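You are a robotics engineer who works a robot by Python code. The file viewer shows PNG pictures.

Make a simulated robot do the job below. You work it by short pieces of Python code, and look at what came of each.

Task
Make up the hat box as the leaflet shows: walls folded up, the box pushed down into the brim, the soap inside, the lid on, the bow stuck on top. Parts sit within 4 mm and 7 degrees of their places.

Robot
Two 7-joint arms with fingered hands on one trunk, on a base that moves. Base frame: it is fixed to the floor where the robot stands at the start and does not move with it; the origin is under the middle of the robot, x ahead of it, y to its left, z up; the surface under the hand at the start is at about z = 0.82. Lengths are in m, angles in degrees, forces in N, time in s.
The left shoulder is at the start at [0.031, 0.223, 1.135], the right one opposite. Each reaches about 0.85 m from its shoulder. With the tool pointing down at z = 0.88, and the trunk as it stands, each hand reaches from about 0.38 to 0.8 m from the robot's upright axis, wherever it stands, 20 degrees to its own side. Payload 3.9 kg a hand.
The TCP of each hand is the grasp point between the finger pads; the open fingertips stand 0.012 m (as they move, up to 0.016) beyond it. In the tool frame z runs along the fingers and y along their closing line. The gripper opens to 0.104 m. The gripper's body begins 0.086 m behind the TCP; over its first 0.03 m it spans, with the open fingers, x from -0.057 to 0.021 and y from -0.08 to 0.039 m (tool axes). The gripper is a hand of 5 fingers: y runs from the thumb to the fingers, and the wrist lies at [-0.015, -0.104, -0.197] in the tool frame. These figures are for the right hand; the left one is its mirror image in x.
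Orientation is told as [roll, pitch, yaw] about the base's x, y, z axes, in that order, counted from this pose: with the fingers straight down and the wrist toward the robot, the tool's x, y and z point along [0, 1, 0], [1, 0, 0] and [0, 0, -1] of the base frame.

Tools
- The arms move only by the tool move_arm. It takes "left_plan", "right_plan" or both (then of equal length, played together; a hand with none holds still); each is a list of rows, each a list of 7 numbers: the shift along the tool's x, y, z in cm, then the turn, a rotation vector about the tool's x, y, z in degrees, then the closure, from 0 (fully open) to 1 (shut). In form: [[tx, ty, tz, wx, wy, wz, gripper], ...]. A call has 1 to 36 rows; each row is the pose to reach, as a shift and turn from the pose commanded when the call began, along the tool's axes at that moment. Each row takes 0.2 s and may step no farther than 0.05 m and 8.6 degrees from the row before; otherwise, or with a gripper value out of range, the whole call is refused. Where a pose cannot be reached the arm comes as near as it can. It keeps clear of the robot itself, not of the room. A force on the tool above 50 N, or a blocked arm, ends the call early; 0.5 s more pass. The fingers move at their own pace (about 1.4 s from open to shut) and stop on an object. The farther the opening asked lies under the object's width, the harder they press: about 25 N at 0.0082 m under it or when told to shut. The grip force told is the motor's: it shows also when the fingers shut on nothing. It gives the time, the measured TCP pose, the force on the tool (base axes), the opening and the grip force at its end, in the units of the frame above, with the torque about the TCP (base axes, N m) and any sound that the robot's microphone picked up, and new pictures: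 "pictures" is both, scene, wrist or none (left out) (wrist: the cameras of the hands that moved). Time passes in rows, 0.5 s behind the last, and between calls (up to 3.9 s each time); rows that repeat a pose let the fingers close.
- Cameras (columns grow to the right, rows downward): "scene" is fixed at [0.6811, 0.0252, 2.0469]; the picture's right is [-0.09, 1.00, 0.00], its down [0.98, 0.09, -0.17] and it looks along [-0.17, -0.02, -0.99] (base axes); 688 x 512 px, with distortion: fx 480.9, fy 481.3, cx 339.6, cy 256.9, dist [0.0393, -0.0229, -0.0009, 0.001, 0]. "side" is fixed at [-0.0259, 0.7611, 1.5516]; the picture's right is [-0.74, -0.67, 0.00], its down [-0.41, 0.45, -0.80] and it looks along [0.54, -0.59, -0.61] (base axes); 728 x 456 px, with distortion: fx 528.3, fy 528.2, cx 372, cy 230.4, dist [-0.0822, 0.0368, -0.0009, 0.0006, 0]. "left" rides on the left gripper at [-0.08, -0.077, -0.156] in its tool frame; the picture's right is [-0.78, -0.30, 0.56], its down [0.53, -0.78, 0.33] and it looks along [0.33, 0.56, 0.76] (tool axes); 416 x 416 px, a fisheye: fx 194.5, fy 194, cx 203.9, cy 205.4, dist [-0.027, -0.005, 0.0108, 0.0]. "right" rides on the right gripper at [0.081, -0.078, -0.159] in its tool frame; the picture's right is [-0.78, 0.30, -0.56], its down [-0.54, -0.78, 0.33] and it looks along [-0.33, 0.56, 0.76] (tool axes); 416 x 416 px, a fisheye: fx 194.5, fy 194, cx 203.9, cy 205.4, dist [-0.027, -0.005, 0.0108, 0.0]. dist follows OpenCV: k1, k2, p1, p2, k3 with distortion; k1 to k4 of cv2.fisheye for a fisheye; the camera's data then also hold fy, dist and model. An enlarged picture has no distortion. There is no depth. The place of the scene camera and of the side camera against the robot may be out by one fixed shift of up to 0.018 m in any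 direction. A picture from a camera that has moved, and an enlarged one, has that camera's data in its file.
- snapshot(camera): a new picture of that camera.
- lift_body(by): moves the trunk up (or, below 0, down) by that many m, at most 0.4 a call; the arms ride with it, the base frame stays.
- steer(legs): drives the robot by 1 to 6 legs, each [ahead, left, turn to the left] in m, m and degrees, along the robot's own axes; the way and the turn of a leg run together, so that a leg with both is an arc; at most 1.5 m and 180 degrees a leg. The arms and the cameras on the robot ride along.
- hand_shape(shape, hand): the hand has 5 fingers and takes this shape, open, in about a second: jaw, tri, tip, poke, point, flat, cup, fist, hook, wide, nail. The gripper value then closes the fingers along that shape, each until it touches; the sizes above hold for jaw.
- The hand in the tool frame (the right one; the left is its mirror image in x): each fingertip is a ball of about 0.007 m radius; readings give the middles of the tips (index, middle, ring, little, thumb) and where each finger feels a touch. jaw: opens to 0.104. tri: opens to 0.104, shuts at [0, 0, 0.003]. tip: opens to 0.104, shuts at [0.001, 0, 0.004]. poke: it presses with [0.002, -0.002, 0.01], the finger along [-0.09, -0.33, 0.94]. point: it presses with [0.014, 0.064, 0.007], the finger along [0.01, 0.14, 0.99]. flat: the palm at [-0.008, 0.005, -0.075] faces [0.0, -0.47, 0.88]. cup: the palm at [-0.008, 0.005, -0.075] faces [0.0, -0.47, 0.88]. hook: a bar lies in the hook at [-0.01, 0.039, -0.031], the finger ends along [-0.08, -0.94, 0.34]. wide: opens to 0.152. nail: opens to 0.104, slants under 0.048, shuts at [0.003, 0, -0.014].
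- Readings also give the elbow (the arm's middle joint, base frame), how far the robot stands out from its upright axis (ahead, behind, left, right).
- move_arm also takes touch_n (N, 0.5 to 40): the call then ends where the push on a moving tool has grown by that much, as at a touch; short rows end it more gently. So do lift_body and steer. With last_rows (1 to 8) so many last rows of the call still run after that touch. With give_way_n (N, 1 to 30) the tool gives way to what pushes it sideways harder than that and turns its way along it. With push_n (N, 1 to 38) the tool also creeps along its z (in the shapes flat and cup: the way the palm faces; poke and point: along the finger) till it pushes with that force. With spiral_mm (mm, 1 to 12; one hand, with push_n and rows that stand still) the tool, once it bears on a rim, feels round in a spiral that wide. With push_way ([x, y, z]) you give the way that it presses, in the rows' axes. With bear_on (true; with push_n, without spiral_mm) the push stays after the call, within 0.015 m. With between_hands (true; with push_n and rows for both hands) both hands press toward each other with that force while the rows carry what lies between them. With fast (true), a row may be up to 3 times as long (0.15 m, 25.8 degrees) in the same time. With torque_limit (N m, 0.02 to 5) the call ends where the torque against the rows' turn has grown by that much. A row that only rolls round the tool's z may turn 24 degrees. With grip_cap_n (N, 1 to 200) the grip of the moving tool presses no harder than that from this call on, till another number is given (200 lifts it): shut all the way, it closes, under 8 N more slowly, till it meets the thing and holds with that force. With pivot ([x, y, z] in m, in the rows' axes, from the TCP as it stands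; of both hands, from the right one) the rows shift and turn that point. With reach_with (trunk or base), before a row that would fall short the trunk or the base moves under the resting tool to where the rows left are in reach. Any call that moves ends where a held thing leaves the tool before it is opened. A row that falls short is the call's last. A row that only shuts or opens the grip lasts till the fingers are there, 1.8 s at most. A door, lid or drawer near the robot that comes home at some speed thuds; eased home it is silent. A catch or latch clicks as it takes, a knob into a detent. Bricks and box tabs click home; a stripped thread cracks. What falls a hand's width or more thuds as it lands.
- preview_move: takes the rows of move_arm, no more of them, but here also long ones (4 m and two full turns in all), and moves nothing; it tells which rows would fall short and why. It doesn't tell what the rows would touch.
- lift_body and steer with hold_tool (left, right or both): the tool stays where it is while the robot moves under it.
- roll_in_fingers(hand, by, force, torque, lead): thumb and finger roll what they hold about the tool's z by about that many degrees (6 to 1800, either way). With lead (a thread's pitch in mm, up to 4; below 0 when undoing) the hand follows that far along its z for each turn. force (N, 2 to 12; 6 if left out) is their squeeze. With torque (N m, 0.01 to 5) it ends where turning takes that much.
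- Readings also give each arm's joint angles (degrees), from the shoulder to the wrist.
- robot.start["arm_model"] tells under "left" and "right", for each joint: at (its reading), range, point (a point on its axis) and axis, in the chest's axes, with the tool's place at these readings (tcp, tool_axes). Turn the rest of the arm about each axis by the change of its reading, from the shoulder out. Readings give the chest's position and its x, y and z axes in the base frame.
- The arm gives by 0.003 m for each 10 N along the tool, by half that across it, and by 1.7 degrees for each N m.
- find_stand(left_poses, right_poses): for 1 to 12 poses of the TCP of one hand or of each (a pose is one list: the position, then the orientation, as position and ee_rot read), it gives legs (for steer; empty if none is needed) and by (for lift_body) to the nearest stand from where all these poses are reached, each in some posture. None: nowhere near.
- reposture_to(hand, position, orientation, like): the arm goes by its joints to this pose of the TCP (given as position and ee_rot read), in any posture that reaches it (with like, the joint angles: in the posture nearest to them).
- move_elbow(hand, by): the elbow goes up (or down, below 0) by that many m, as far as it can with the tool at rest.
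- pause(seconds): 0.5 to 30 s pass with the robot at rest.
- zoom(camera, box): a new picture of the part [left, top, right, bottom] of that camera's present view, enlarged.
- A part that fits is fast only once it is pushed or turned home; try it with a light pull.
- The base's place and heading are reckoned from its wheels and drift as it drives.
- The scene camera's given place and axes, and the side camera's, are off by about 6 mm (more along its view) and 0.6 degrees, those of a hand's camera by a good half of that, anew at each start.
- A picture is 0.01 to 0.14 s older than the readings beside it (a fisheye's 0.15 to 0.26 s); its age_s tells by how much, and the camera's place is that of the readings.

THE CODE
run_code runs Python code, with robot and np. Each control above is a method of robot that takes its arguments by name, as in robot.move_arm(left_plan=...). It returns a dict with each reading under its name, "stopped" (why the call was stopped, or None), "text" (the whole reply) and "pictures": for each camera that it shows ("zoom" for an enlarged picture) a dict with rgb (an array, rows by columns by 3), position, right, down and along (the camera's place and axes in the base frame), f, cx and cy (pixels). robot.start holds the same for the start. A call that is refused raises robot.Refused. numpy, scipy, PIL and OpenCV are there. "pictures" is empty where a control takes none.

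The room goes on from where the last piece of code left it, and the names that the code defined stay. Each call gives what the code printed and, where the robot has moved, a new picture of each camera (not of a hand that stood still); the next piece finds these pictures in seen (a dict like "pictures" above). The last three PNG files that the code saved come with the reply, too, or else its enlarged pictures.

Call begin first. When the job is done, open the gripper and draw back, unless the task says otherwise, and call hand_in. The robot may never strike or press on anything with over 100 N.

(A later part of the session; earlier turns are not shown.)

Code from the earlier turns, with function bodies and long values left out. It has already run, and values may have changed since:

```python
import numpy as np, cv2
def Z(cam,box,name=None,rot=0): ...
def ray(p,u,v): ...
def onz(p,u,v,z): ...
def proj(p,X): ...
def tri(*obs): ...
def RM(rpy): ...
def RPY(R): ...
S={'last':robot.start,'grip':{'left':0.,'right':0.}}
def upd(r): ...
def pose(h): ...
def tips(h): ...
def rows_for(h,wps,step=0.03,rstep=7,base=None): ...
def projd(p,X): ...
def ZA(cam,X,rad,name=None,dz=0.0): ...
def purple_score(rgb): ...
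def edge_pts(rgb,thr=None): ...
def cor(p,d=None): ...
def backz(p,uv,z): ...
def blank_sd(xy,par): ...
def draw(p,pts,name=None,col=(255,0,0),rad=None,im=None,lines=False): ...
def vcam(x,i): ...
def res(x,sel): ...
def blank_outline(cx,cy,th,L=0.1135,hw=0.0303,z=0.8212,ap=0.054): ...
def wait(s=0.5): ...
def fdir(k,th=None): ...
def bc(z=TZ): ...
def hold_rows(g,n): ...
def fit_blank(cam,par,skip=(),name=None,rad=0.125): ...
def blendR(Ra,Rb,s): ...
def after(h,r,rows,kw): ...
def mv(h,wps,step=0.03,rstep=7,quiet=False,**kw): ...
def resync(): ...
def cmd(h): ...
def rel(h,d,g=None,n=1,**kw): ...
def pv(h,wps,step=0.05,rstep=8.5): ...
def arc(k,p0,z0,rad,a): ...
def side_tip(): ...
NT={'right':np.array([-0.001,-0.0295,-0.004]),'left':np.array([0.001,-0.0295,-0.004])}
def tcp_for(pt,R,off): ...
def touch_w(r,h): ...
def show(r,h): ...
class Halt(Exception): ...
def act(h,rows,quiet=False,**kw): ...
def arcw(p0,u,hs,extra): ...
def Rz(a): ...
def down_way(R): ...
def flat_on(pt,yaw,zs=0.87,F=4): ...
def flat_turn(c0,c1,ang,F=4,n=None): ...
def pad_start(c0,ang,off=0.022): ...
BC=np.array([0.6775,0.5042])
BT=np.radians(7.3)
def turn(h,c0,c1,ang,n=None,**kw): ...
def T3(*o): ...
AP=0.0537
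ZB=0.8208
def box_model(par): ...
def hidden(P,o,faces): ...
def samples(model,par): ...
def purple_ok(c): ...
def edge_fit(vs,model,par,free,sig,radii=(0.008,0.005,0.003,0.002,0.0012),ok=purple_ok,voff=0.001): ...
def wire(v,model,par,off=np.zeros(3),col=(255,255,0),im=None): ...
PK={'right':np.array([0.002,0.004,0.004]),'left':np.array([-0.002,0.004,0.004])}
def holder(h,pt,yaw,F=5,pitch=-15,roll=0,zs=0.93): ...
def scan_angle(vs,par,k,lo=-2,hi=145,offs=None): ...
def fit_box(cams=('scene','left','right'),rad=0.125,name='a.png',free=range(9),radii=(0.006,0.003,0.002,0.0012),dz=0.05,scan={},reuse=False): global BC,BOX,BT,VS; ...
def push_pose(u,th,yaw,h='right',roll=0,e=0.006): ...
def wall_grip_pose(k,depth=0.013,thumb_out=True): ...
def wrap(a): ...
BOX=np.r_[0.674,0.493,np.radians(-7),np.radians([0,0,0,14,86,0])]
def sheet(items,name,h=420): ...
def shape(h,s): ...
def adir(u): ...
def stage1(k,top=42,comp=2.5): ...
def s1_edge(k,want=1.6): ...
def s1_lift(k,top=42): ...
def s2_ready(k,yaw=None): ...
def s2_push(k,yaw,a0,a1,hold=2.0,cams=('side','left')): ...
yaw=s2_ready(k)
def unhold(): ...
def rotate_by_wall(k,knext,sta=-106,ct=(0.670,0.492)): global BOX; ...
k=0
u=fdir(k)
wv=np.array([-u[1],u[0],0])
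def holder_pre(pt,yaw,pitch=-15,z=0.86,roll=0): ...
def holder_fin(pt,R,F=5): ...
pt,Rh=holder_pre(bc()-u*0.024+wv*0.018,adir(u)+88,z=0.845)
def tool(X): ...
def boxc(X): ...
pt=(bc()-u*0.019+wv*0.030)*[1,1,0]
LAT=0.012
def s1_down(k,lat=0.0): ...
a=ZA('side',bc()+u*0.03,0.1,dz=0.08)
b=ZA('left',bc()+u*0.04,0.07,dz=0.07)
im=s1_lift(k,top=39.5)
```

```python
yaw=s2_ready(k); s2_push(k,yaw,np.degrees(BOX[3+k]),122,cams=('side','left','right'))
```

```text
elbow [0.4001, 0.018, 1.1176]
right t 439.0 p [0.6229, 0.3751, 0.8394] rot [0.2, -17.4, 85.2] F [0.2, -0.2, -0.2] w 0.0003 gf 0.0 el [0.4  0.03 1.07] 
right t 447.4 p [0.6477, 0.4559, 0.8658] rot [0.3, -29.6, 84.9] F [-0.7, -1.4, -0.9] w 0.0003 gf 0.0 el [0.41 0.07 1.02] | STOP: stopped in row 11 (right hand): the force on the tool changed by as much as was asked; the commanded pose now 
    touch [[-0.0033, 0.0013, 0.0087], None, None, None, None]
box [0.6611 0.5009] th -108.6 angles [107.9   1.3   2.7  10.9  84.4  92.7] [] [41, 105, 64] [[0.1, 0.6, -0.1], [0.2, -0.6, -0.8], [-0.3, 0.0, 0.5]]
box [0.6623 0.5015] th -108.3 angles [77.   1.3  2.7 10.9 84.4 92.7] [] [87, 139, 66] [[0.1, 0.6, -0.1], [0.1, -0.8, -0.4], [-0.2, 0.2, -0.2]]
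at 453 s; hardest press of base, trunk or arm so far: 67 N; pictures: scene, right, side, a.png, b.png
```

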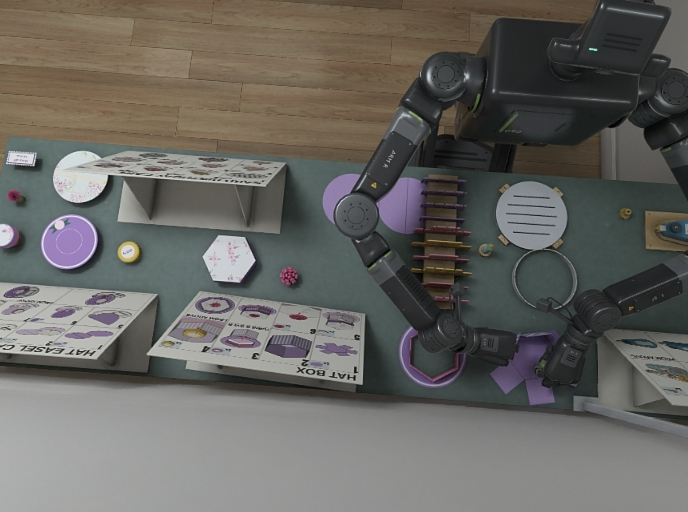

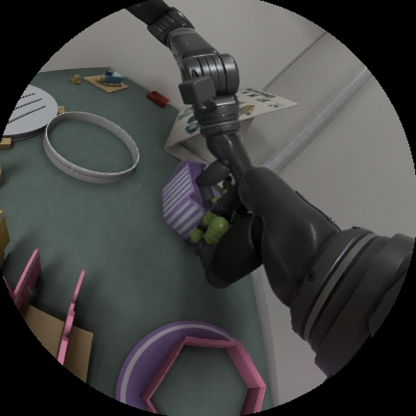

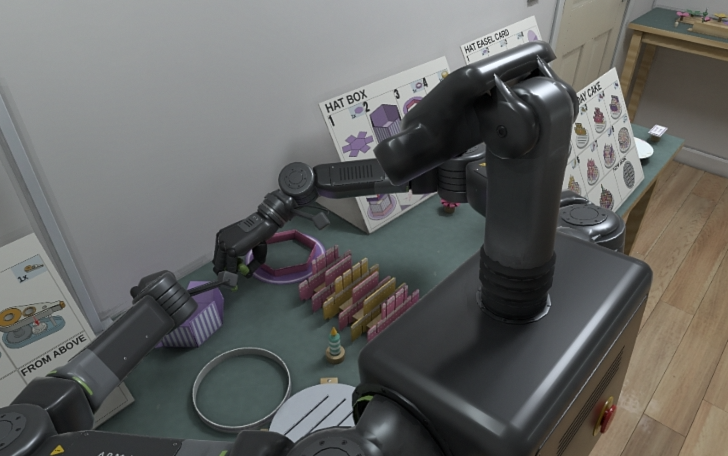

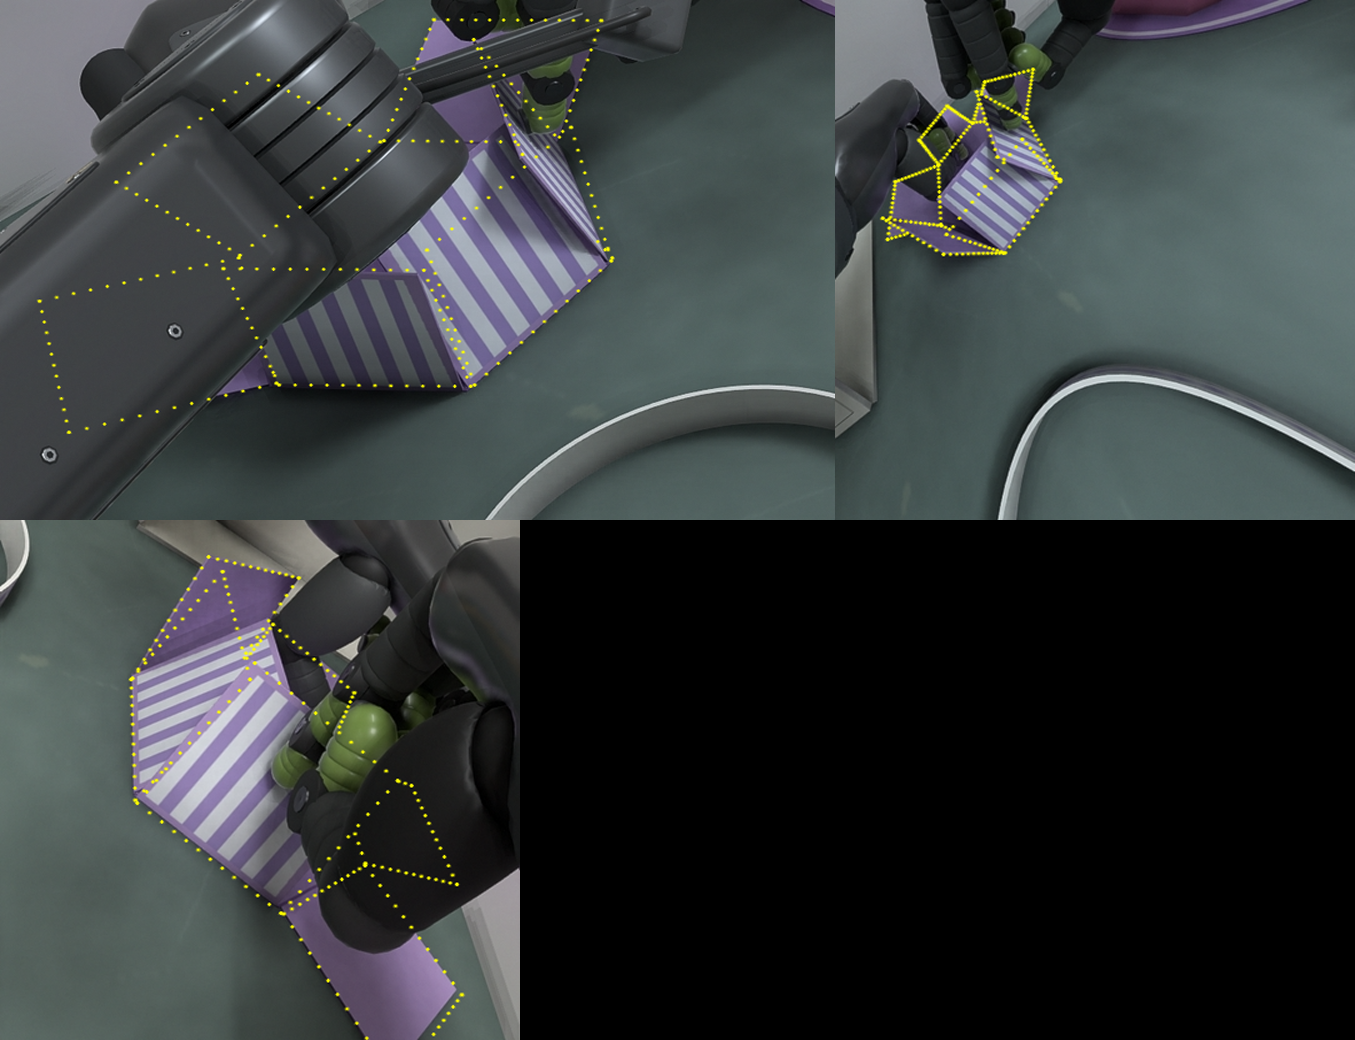

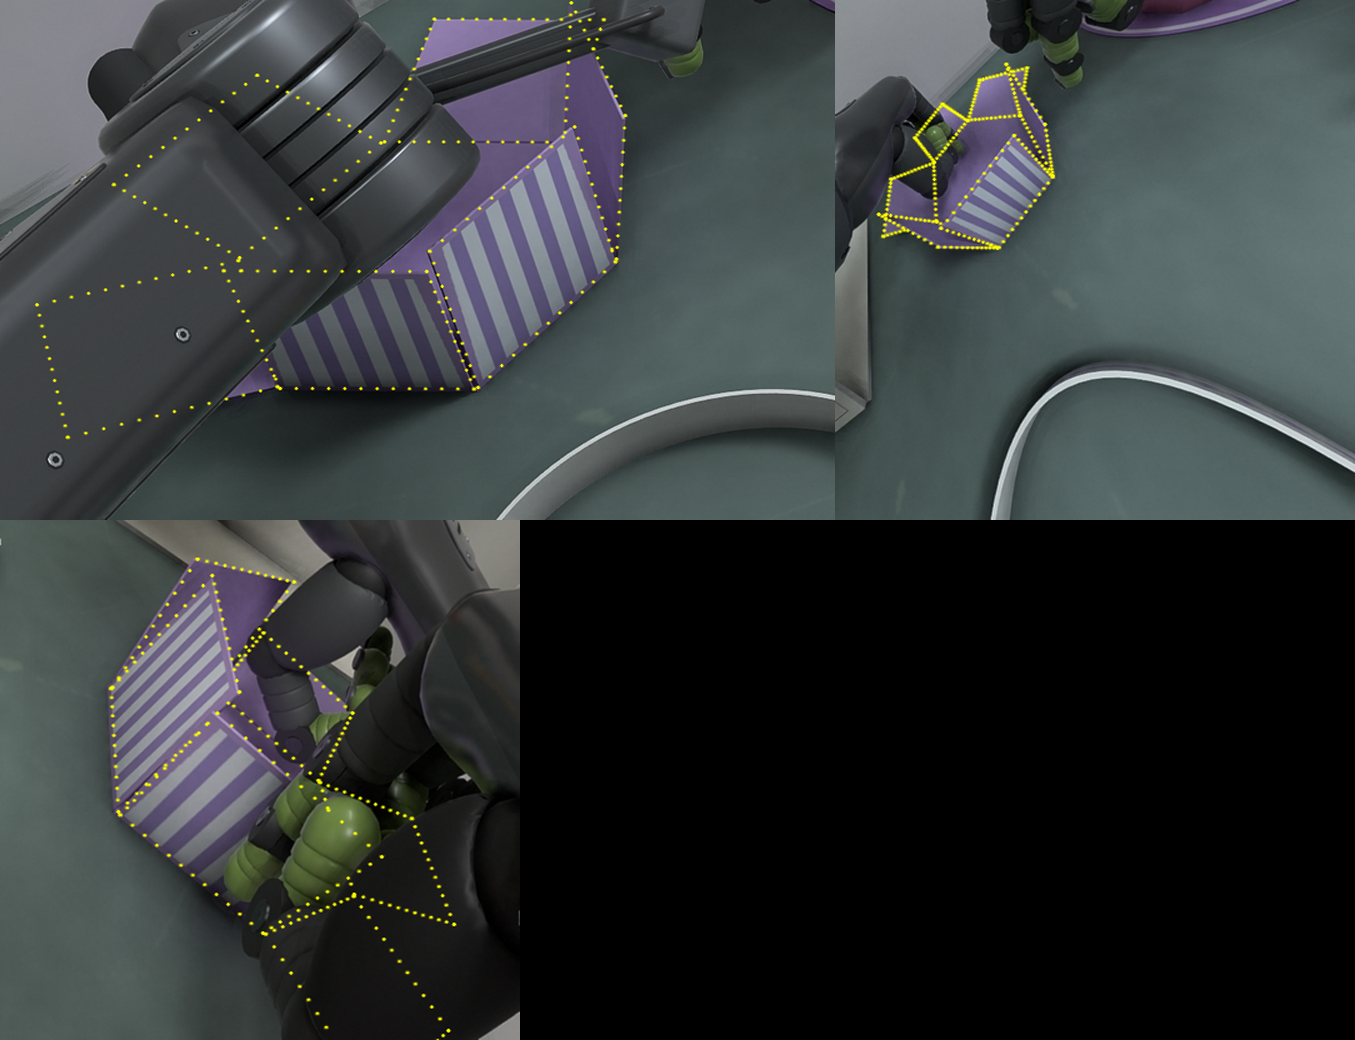

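```python
unhold_lift=lambda: (S['cmd'].__setitem__('left',pose('left')), mv('left',[(cmd('left')+[0,0,0.10],None,None,7)],quiet=True))
unhold_lift()
mv('left',[([0.60,0.52,0.96],[0,0,10],None)])
shape('left','tri'); mv('left',[(None,None,0.6,1)],quiet=True,grip_cap_n=15)
mv('right',[(cmd('right')+[0,-0.01,0.06],None,None,3)],quiet=True); wait()
fit_box(cams=('side','right','left','scene'),rad=0.11,name='c.png')
uf=fdir(1); ph=bc()+uf*0.07; print(ph)
pv('right',[(tcp_for(ph+[0,0,0.01],RM([0,-15,60]),PK['right']),RM([0,-15,60]),None)])
```

```text
left t 456.1 p [0.5998, 0.521, 0.958] rot [0.2, -0.4, 10.0] F [0.8, -0.2, 0.5] w 0.0 gf 0.0 el [0.4  0.8  1.15] 
box [0.6613 0.5022] th -108.4 angles [77.1  1.3  1.9 12.7 84.2 94.6] [] [168, 141, 181, 144] [[0.1, -0.0, 0.3], [-0.7, 0.6, 0.2], [0.1, -0.6, -0.6], [0.6, 0.0, -0.2]]
[0.7078 0.4499 0.82  ]
every row is in reach
right fingertips at the last pose, as now bent (base frame): [[0.706, 0.447, 0.83], [0.707, 0.425, 0.877], [0.718, 0.413, 0.884], [0.727, 0.405, 0.89], [0.695, 0.435, 0.871]]
at 461 s; hardest press of base, trunk or arm so far: 67 N; pictures: scene, right, left, side, c.png
```

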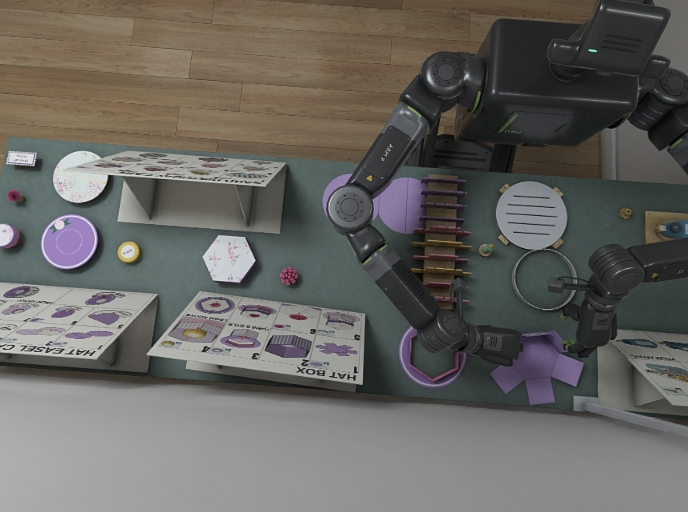

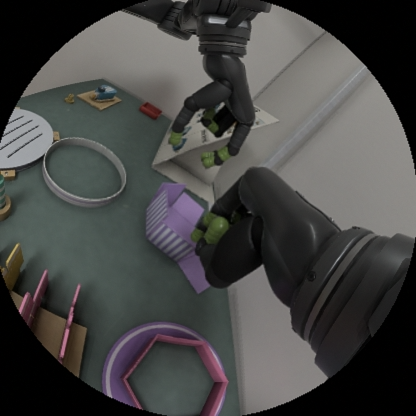

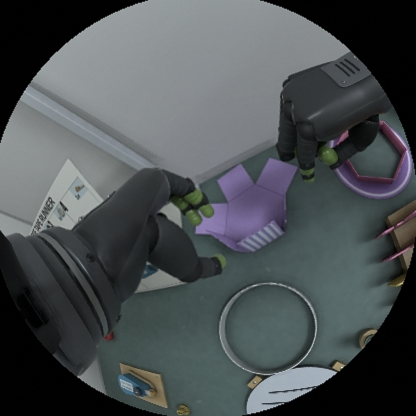

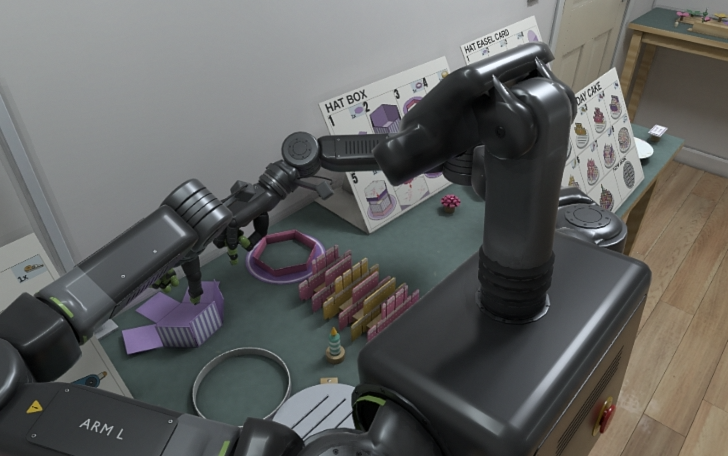

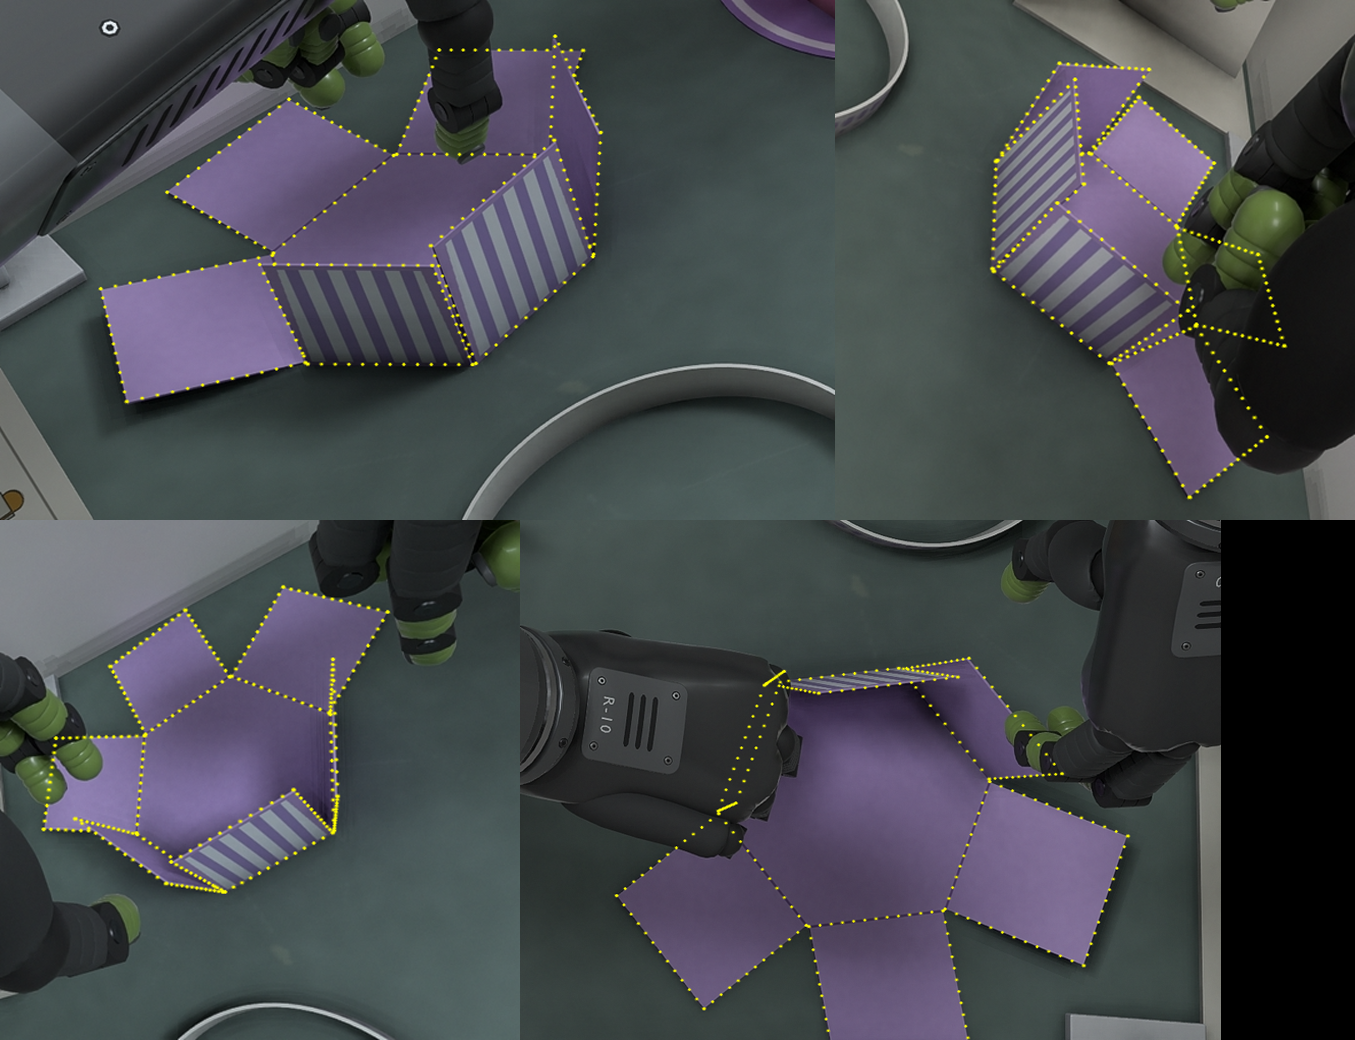

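```python
holder('right',ph,75,F=4.5,pitch=-18,zs=0.93)
uN=fdir(5); wN=np.array([uN[1],-uN[0],0]); print(wN)  # toward the left neighbour
RN=RM([0,0,adir(-uN)]); mv('left',[(None,RN,0.55,2)],quiet=True); r=wait(); ft=np.array(r['left_fingertips']); FT=(ft[0]+ft[1])/2; print(FT,ft[4])
def hook_pose(th):
    t=np.radians(th); d=uN*np.cos(t)+np.array([0,0,np.sin(t)]); n=-uN*np.sin(t)+np.array([0,0,np.cos(t)])
    return tcp_for(bc(ZB)+uN*AP+wN*0.004+d*0.045+n*0.0075,RN,FT)
p=hook_pose(104)
mv('left',[(p+[0,0,0.06],RN,None),(p+[0,0,0.03],RN,None,2)],quiet=True)
r=mv('left',[(p,RN,None,5)],touch_n=3)
def draw_out(a):
    r=mv('left',[(hook_pose(th),RN,None) for th in np.arange(100,a-0.1,-3)]); wait(2)
    BOX[8]=np.radians(a); fit_box(cams=('right','left','side'),free=[0,1,2,8],rad=0.09,name='a.png',scan={5:(45,80)})
    mv('left',[(hook_pose(th),RN,None) for th in np.linspace(a+5,106,8)],quiet=True); wait(1)
    BOX[8]=np.radians(90); fit_box(cams=('right','left','side'),free=[0,1,2,8],rad=0.09,name='b.png',scan={5:(75,100)})
draw_out(64)
```

```text
right t 466.3 p [0.7089, 0.4442, 0.8305] rot [-0.1, -18.4, 74.9] F [-0.45, -0.34, 4.06] w 0.0003 gf 0.0 el [0.43 0.12 1.04] 
    touch [[0.0055, 0.0033, 0.0115], None, None, None, None]
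[-0.2013  0.9795  0.    ]
[-0.0001  0.03    0.004 ] [ 0.0002 -0.031   0.0026]
left t 471.0 p [0.5944, 0.4928, 0.8662] rot [0.1, -0.2, 11.7] F [-0.6, 0.0, 0.1] w 0.0466 gf 0.0 el [0.42 0.78 1.1 ] 
left t 474.1 p [0.5658, 0.486, 0.8694] rot [0.1, -0.2, 11.6] F [-0.7, -0.4, 0.6] w 0.0466 gf 0.1 el [0.41 0.78 1.11] 
box [0.661  0.5019] th -108.4 angles [77.1  1.3  1.9 12.7 84.2 66.2] [] [150, 126, 32] [[-0.0, 0.4, -0.8], [-0.3, -0.4, -1.0], [0.3, -0.0, 0.3]]
box [0.6623 0.5008] th -108.2 angles [77.1  1.3  1.9 12.7 84.2 78.6] [] [129, 113, 32] [[-0.0, 1.1, -0.9], [0.3, -1.3, -0.4], [-0.3, 0.2, -0.3]]
at 480 s; hardest press of base, trunk or arm so far: 67 N; pictures: scene, right, left, side, a.png, b.png
```

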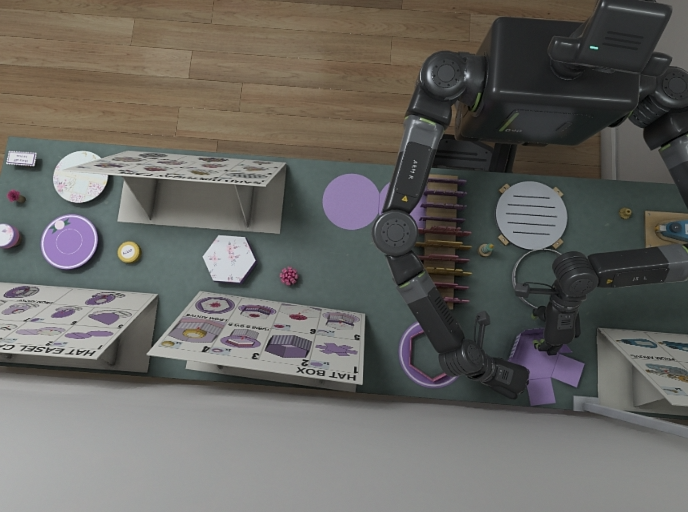

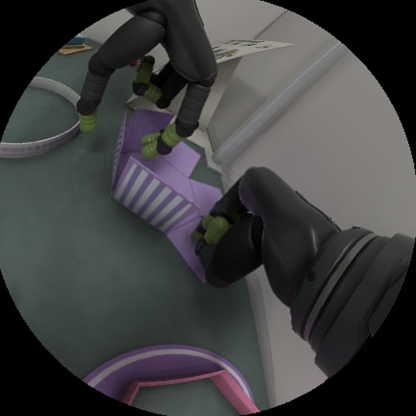

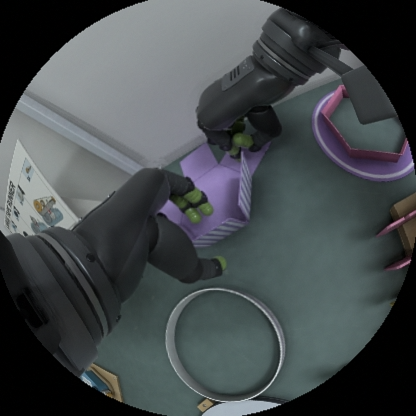

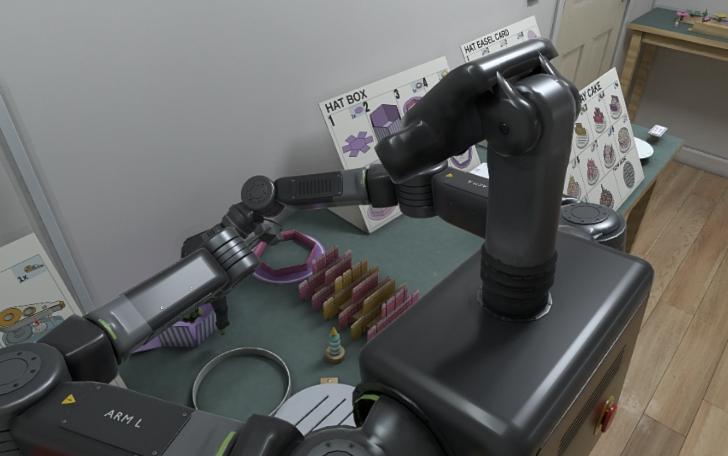

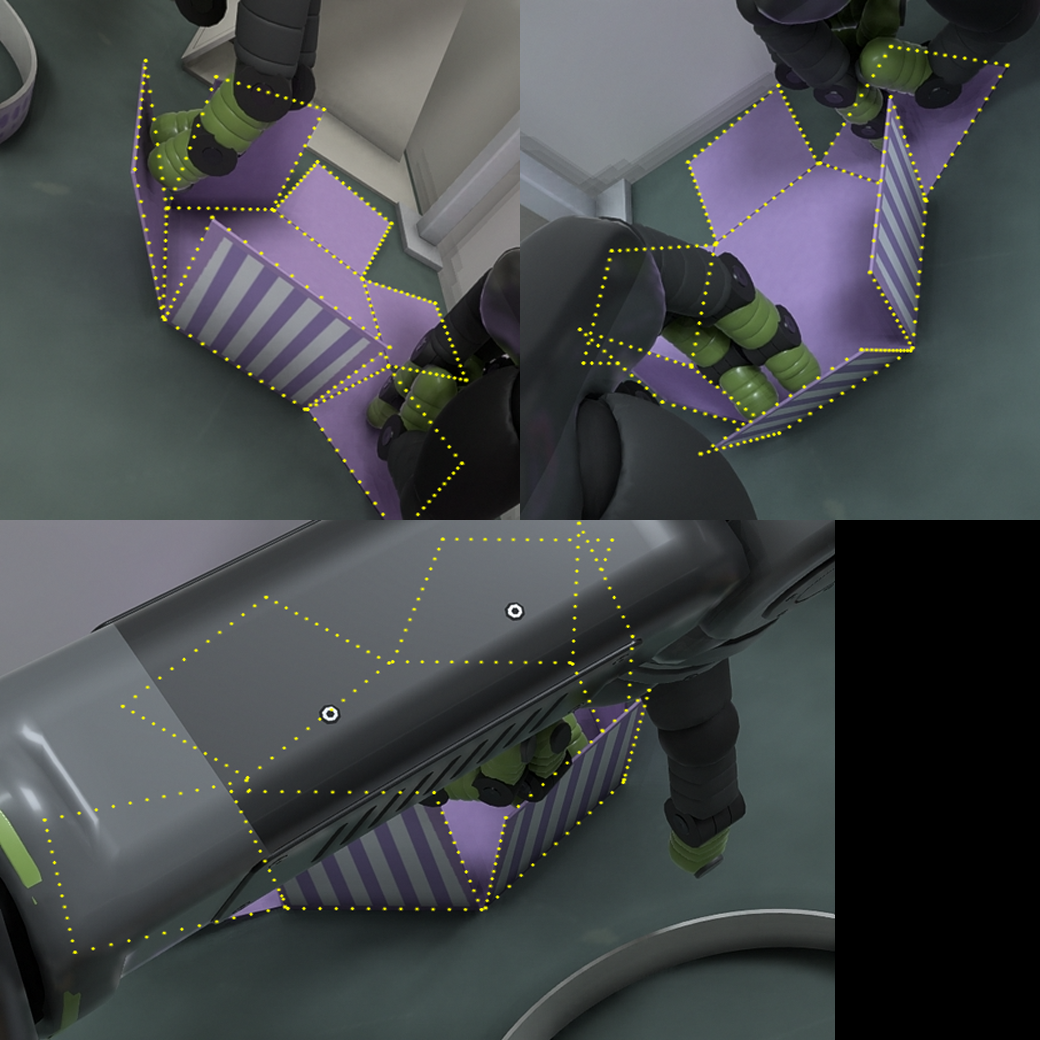

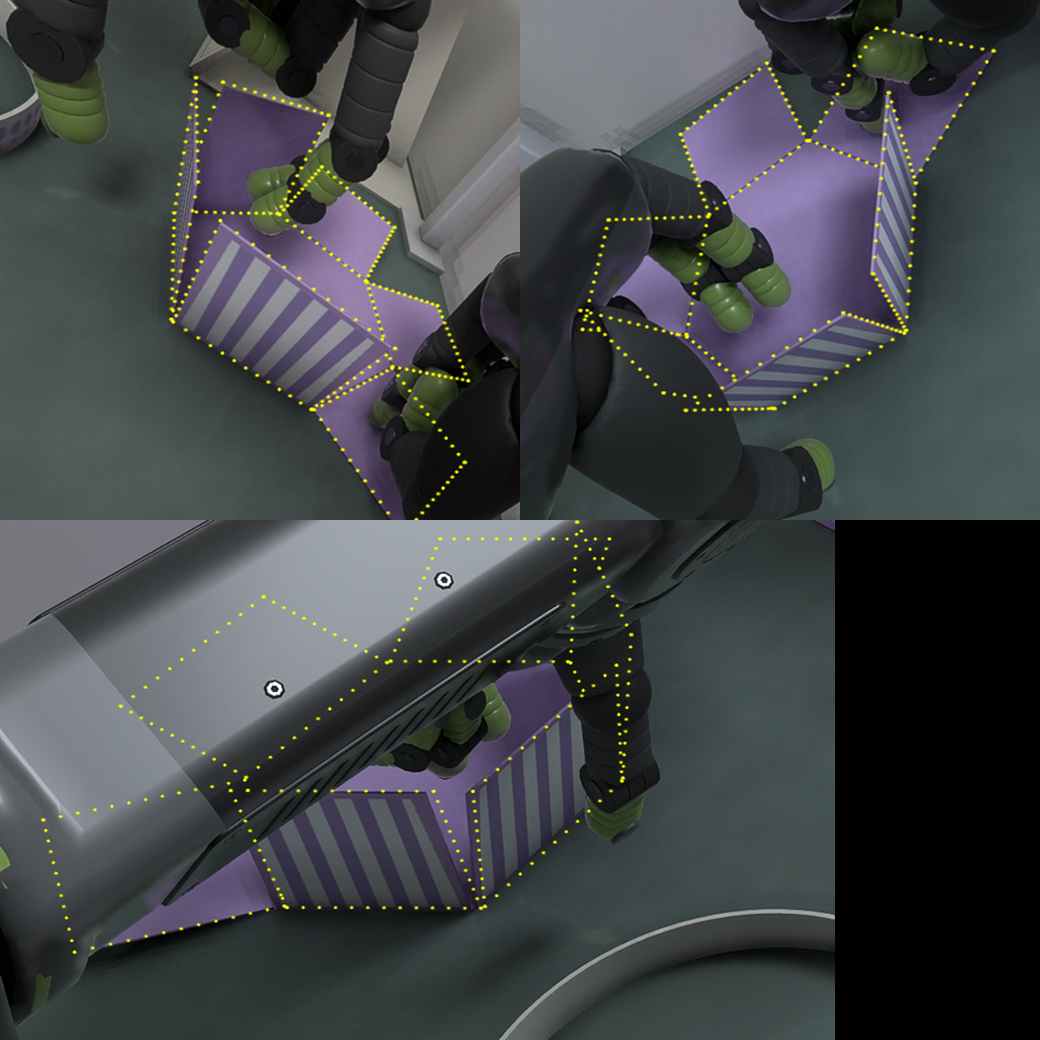

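```python
def lgrip_pose(k,lat=0.008,ang=90):
    u=fdir(k); w=np.array([u[1],-u[0],0]); R=RM([0,0,adir(-u)]); t=np.radians(ang)
    return tcp_for(bc(ZB)+u*(AP+0.045*np.cos(t))+w*lat+[0,0,0.045],R,[0,0,0.003]),R
p,R=lgrip_pose(5)
mv('left',[(p+uN*0.004,R,0.75,4)],quiet=True,grip_cap_n=16)
mv('left',[(p,R,0.92,4)],quiet=True); mv('left',[(None,None,1.0,1)],quiet=True); r=wait(); show(r,'left')
S['cmd']['right']=pose('right')
mv('right',[(cmd('right')+[0,0,0.10],None,None,6),([0.64,0.30,0.99],[0,-6,70],None)],quiet=True)
def lturn(knext,sta=-106,ct=(0.668,0.490)):
    ct=np.array(ct); ang=wrap(sta-np.degrees(BT+knext*np.pi/3)); print('turn',ang)
    rel('left',np.r_[ct-BC,0.0007],n=3,quiet=True)
    r=turn('left',ct,ct,ang,n=int(abs(ang)/2.2)+1,touch_n=4)
    if r['stopped']: raise Halt('turn stopped')
    BOX[:2]=ct; BOX[2]+=np.radians(ang)
def lpress(F=6):
    r=act('left',hold_rows(1.0,8),push_n=F,bear_on=True); return r
lturn(1); lpress(); wait(); BOX[8]=np.radians(89)
fit_box(cams=('side','right','left','scene'),rad=0.12,radii=(0.010,0.005,0.003,0.0015),name='c.png')
```

```text
left t 484.6 p [0.6085, 0.4981, 0.8685] rot [0.1, -0.2, 11.7] F [0.07, -0.14, 0.08] w 0.0 gf 15.9 el [0.42 0.78 1.1 ] 
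    touch [[-0.0092, -0.0005, 0.004], [0.0095, -0.0003, 0.0029], None, None, [0.0002, -0.0007, 0.0024]]
turn -57.75646721078354
left t 494.3 p [0.636, 0.5342, 0.8694] rot [-0.6, 0.0, -46.0] F [-0.6, 0.1, 0.0] w 0.0 gf 15.9 el [0.37 0.85 1.1 ] 
    touch [[-0.009, 0.0, 0.0043], [0.0083, 0.0012, 0.0037], None, None, [-0.0008, -0.0009, 0.0023]]
left t 496.2 p [0.6364, 0.5315, 0.8667] rot [-0.5, -0.3, -46.1] F [-0.4, -0.96, 4.37] w 0.0 gf 16.1 el [0.37 0.84 1.1 ] 
    touch [[-0.0071, -0.0004, 0.0039], [0.009, 0.0015, 0.0032], None, None, [0.0, -0.0006, 0.0033]]
box [0.6662 0.4935] th -167.0 angles [76.7 -0.4  1.8 11.8 84.2 97.7] [] [143, 167, 116, 163] [[0.5, 0.2, 0.6], [-1.3, 0.4, -0.6], [0.1, -1.0, 0.2], [0.7, 0.4, -0.0]]
at 497 s; hardest press of base, trunk or arm so far: 67 N; pictures: scene, right, left, side, c.png
```

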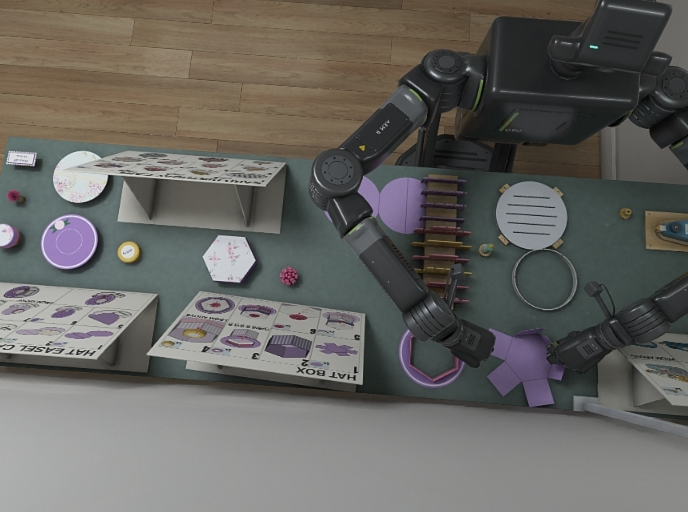

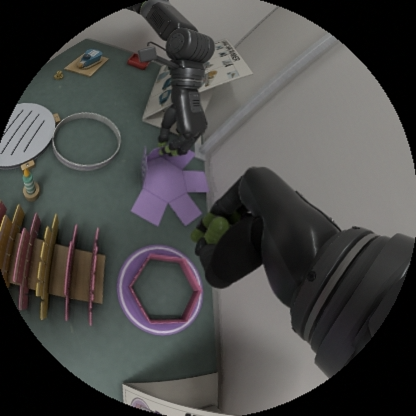

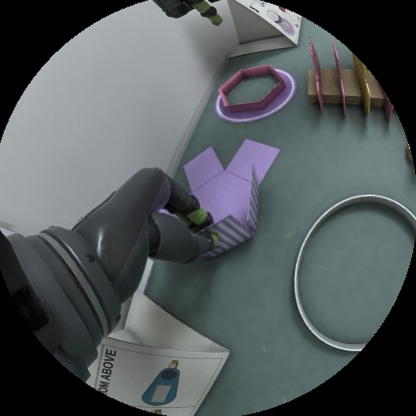

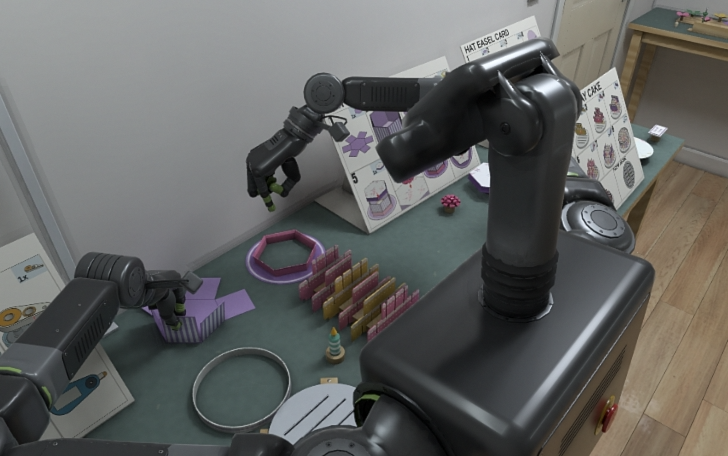

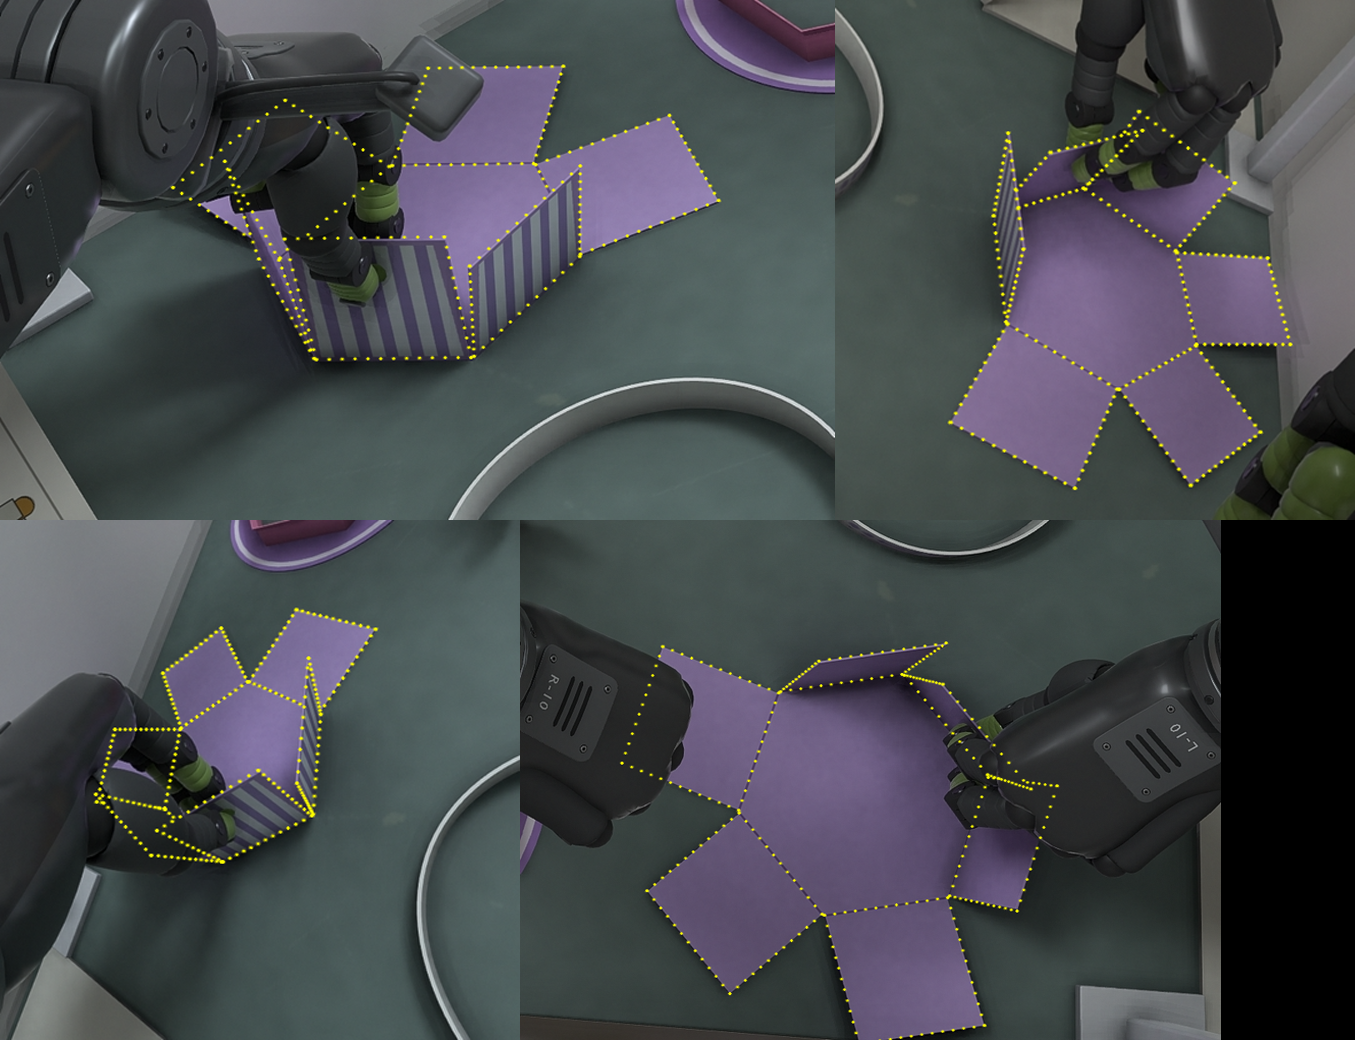

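```python
k=1; u=fdir(k)
s1_down(k,0.003); s1_edge(k,want=1.2); im=s1_lift(k,top=39.5)
BOX[3+k]=np.radians(17)
fit_box(cams=('side','right','left'),rad=0.11,radii=(0.008,0.005,0.003,0.0015),scan={k:(0,45)},name='c.png'); sheet([im],'b.png',450); show(S['last'],'left')
```

```text
down [None, None, None, None, array([0.6365, 0.3802, 0.8208])] [-0.0003, -0.0333, -0.0125]
radial 0.1183 push -0.66 Fz 2.13 [None, None, None, None, [-0.0031, -0.0287, -0.005]]
radial 0.1159 push 0.90 Fz 3.62 [None, None, None, None, [-0.0037, -0.0298, -0.0039]]
radial 0.1148 push 0.87 Fz 2.92 [None, None, None, None, [-0.0031, -0.028, -0.0055]]
radial 0.1136 push 1.45 Fz 3.98 [None, None, None, None, [-0.0025, -0.0281, -0.0043]]
right t 511.7 p [0.6452, 0.415, 0.8267] rot [0.1, -5.9, 73.2] F [-0.7, -0.3, 0.0] w 0.0494 gf 0.2 el [0.42 0.07 1.09] 
right t 514.6 p [0.6477, 0.4268, 0.8565] rot [0.1, -5.9, 73.2] F [-0.1, 0.3, 0.3] w 0.0494 gf 0.1 el [0.43 0.08 1.11] 
box [0.6566 0.4979] th -173.4 angles [ 76.2  -0.2   1.    6.2  94.3 107.5] [] [85, 96, 76] [[0.2, -0.2, 0.2], [0.3, 0.9, 0.4], [-0.5, -0.7, -0.2]]
left t 519.1 p [0.638, 0.5342, 0.8638] rot [-0.3, -0.1, -46.0] F [0.0, -0.2, 5.6] w 0.0 gf 16.3 el [0.37 0.84 1.09] 
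    touch [[-0.0082, -0.0007, 0.0024], [0.0086, 0.0017, 0.002], None, None, [0.0005, -0.0015, 0.0044]]
at 519 s; hardest press of base, trunk or arm so far: 67 N; pictures: scene, right, left, side, c.png, b.png
```

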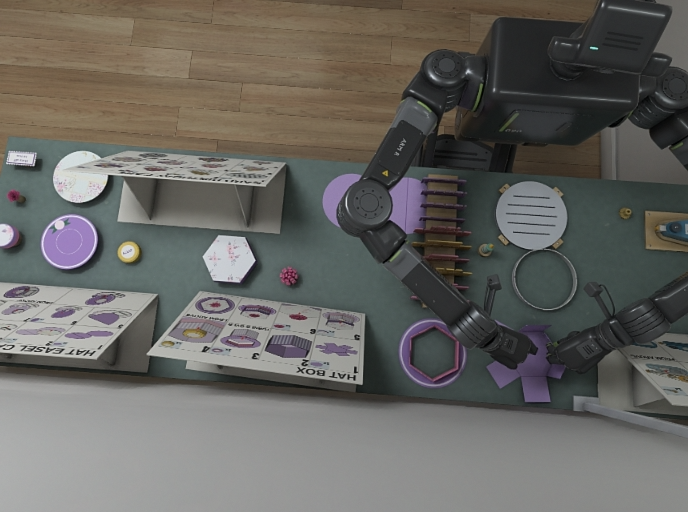

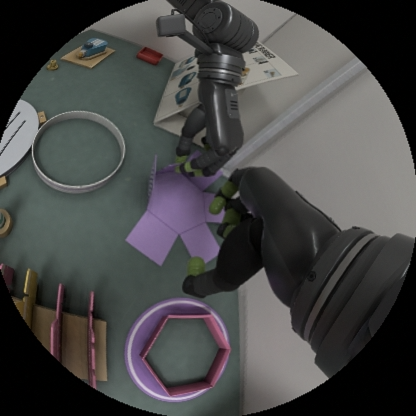

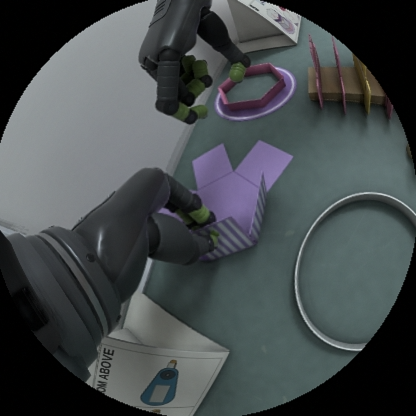

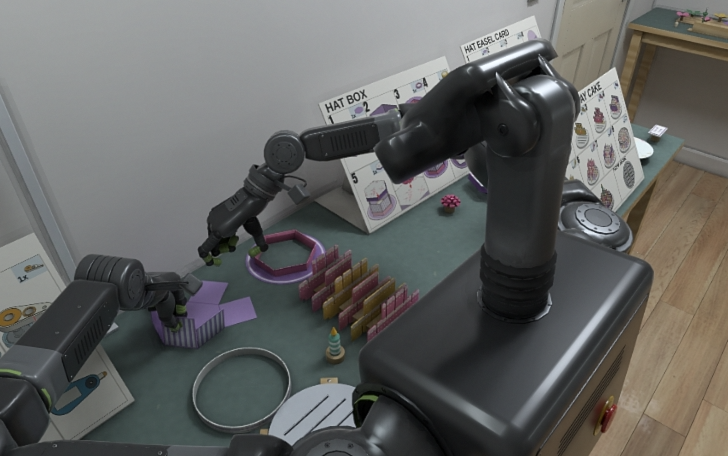

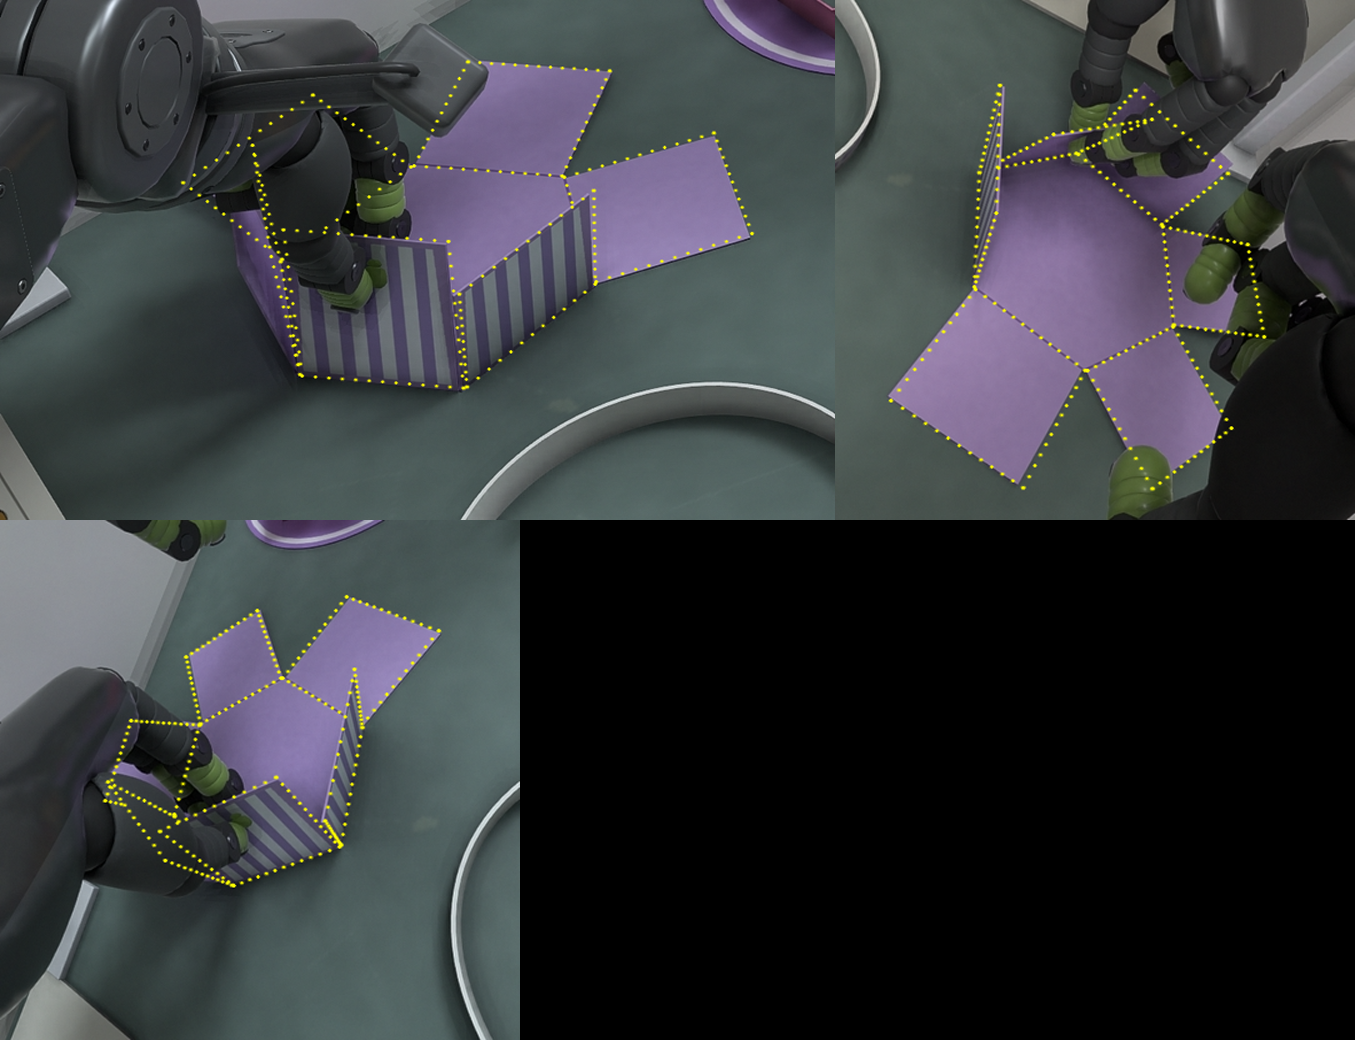

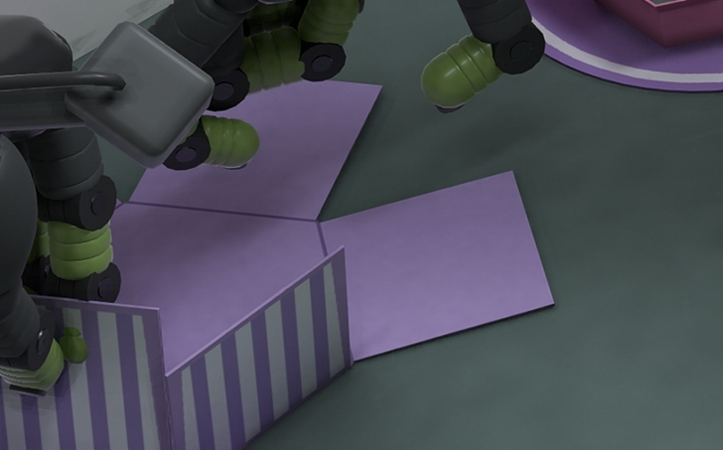

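```python
S['cmd']['left']=pose('left')
rel('left',[0,0,0.002],n=2,quiet=True)
mv('left',[(None,None,0.9,1)],quiet=True); mv('left',[(None,None,0.65,1)],quiet=True); rel('left',[0,0,0.06],n=5,quiet=True)
mv('right',[([0.63,0.31,0.97],[0,-6,70],None)],quiet=True)
shape('left','jaw'); mv('left',[(None,None,0.65,1)],quiet=True); wait()
BOX[3:9]=np.radians([77,0,1.5,11,85,80])
fit_box(cams=('side','right','left','scene'),rad=0.12,radii=(0.010,0.005,0.003,0.0015),scan={5:(65,105),4:(65,105),3:(0,20)},name='c.png')
```

```text
box [0.6601 0.4933] th -173.7 angles [76.6 -0.5  0.8 12.1 84.8 88.6] [] [155, 188, 138, 164] [[0.3, 0.3, 0.1], [-0.3, 1.0, 1.2], [-0.5, -1.6, -0.0], [0.5, 0.3, -0.1]]
at 529 s; hardest press of base, trunk or arm so far: 67 N; pictures: scene, right, left, side, c.png
```

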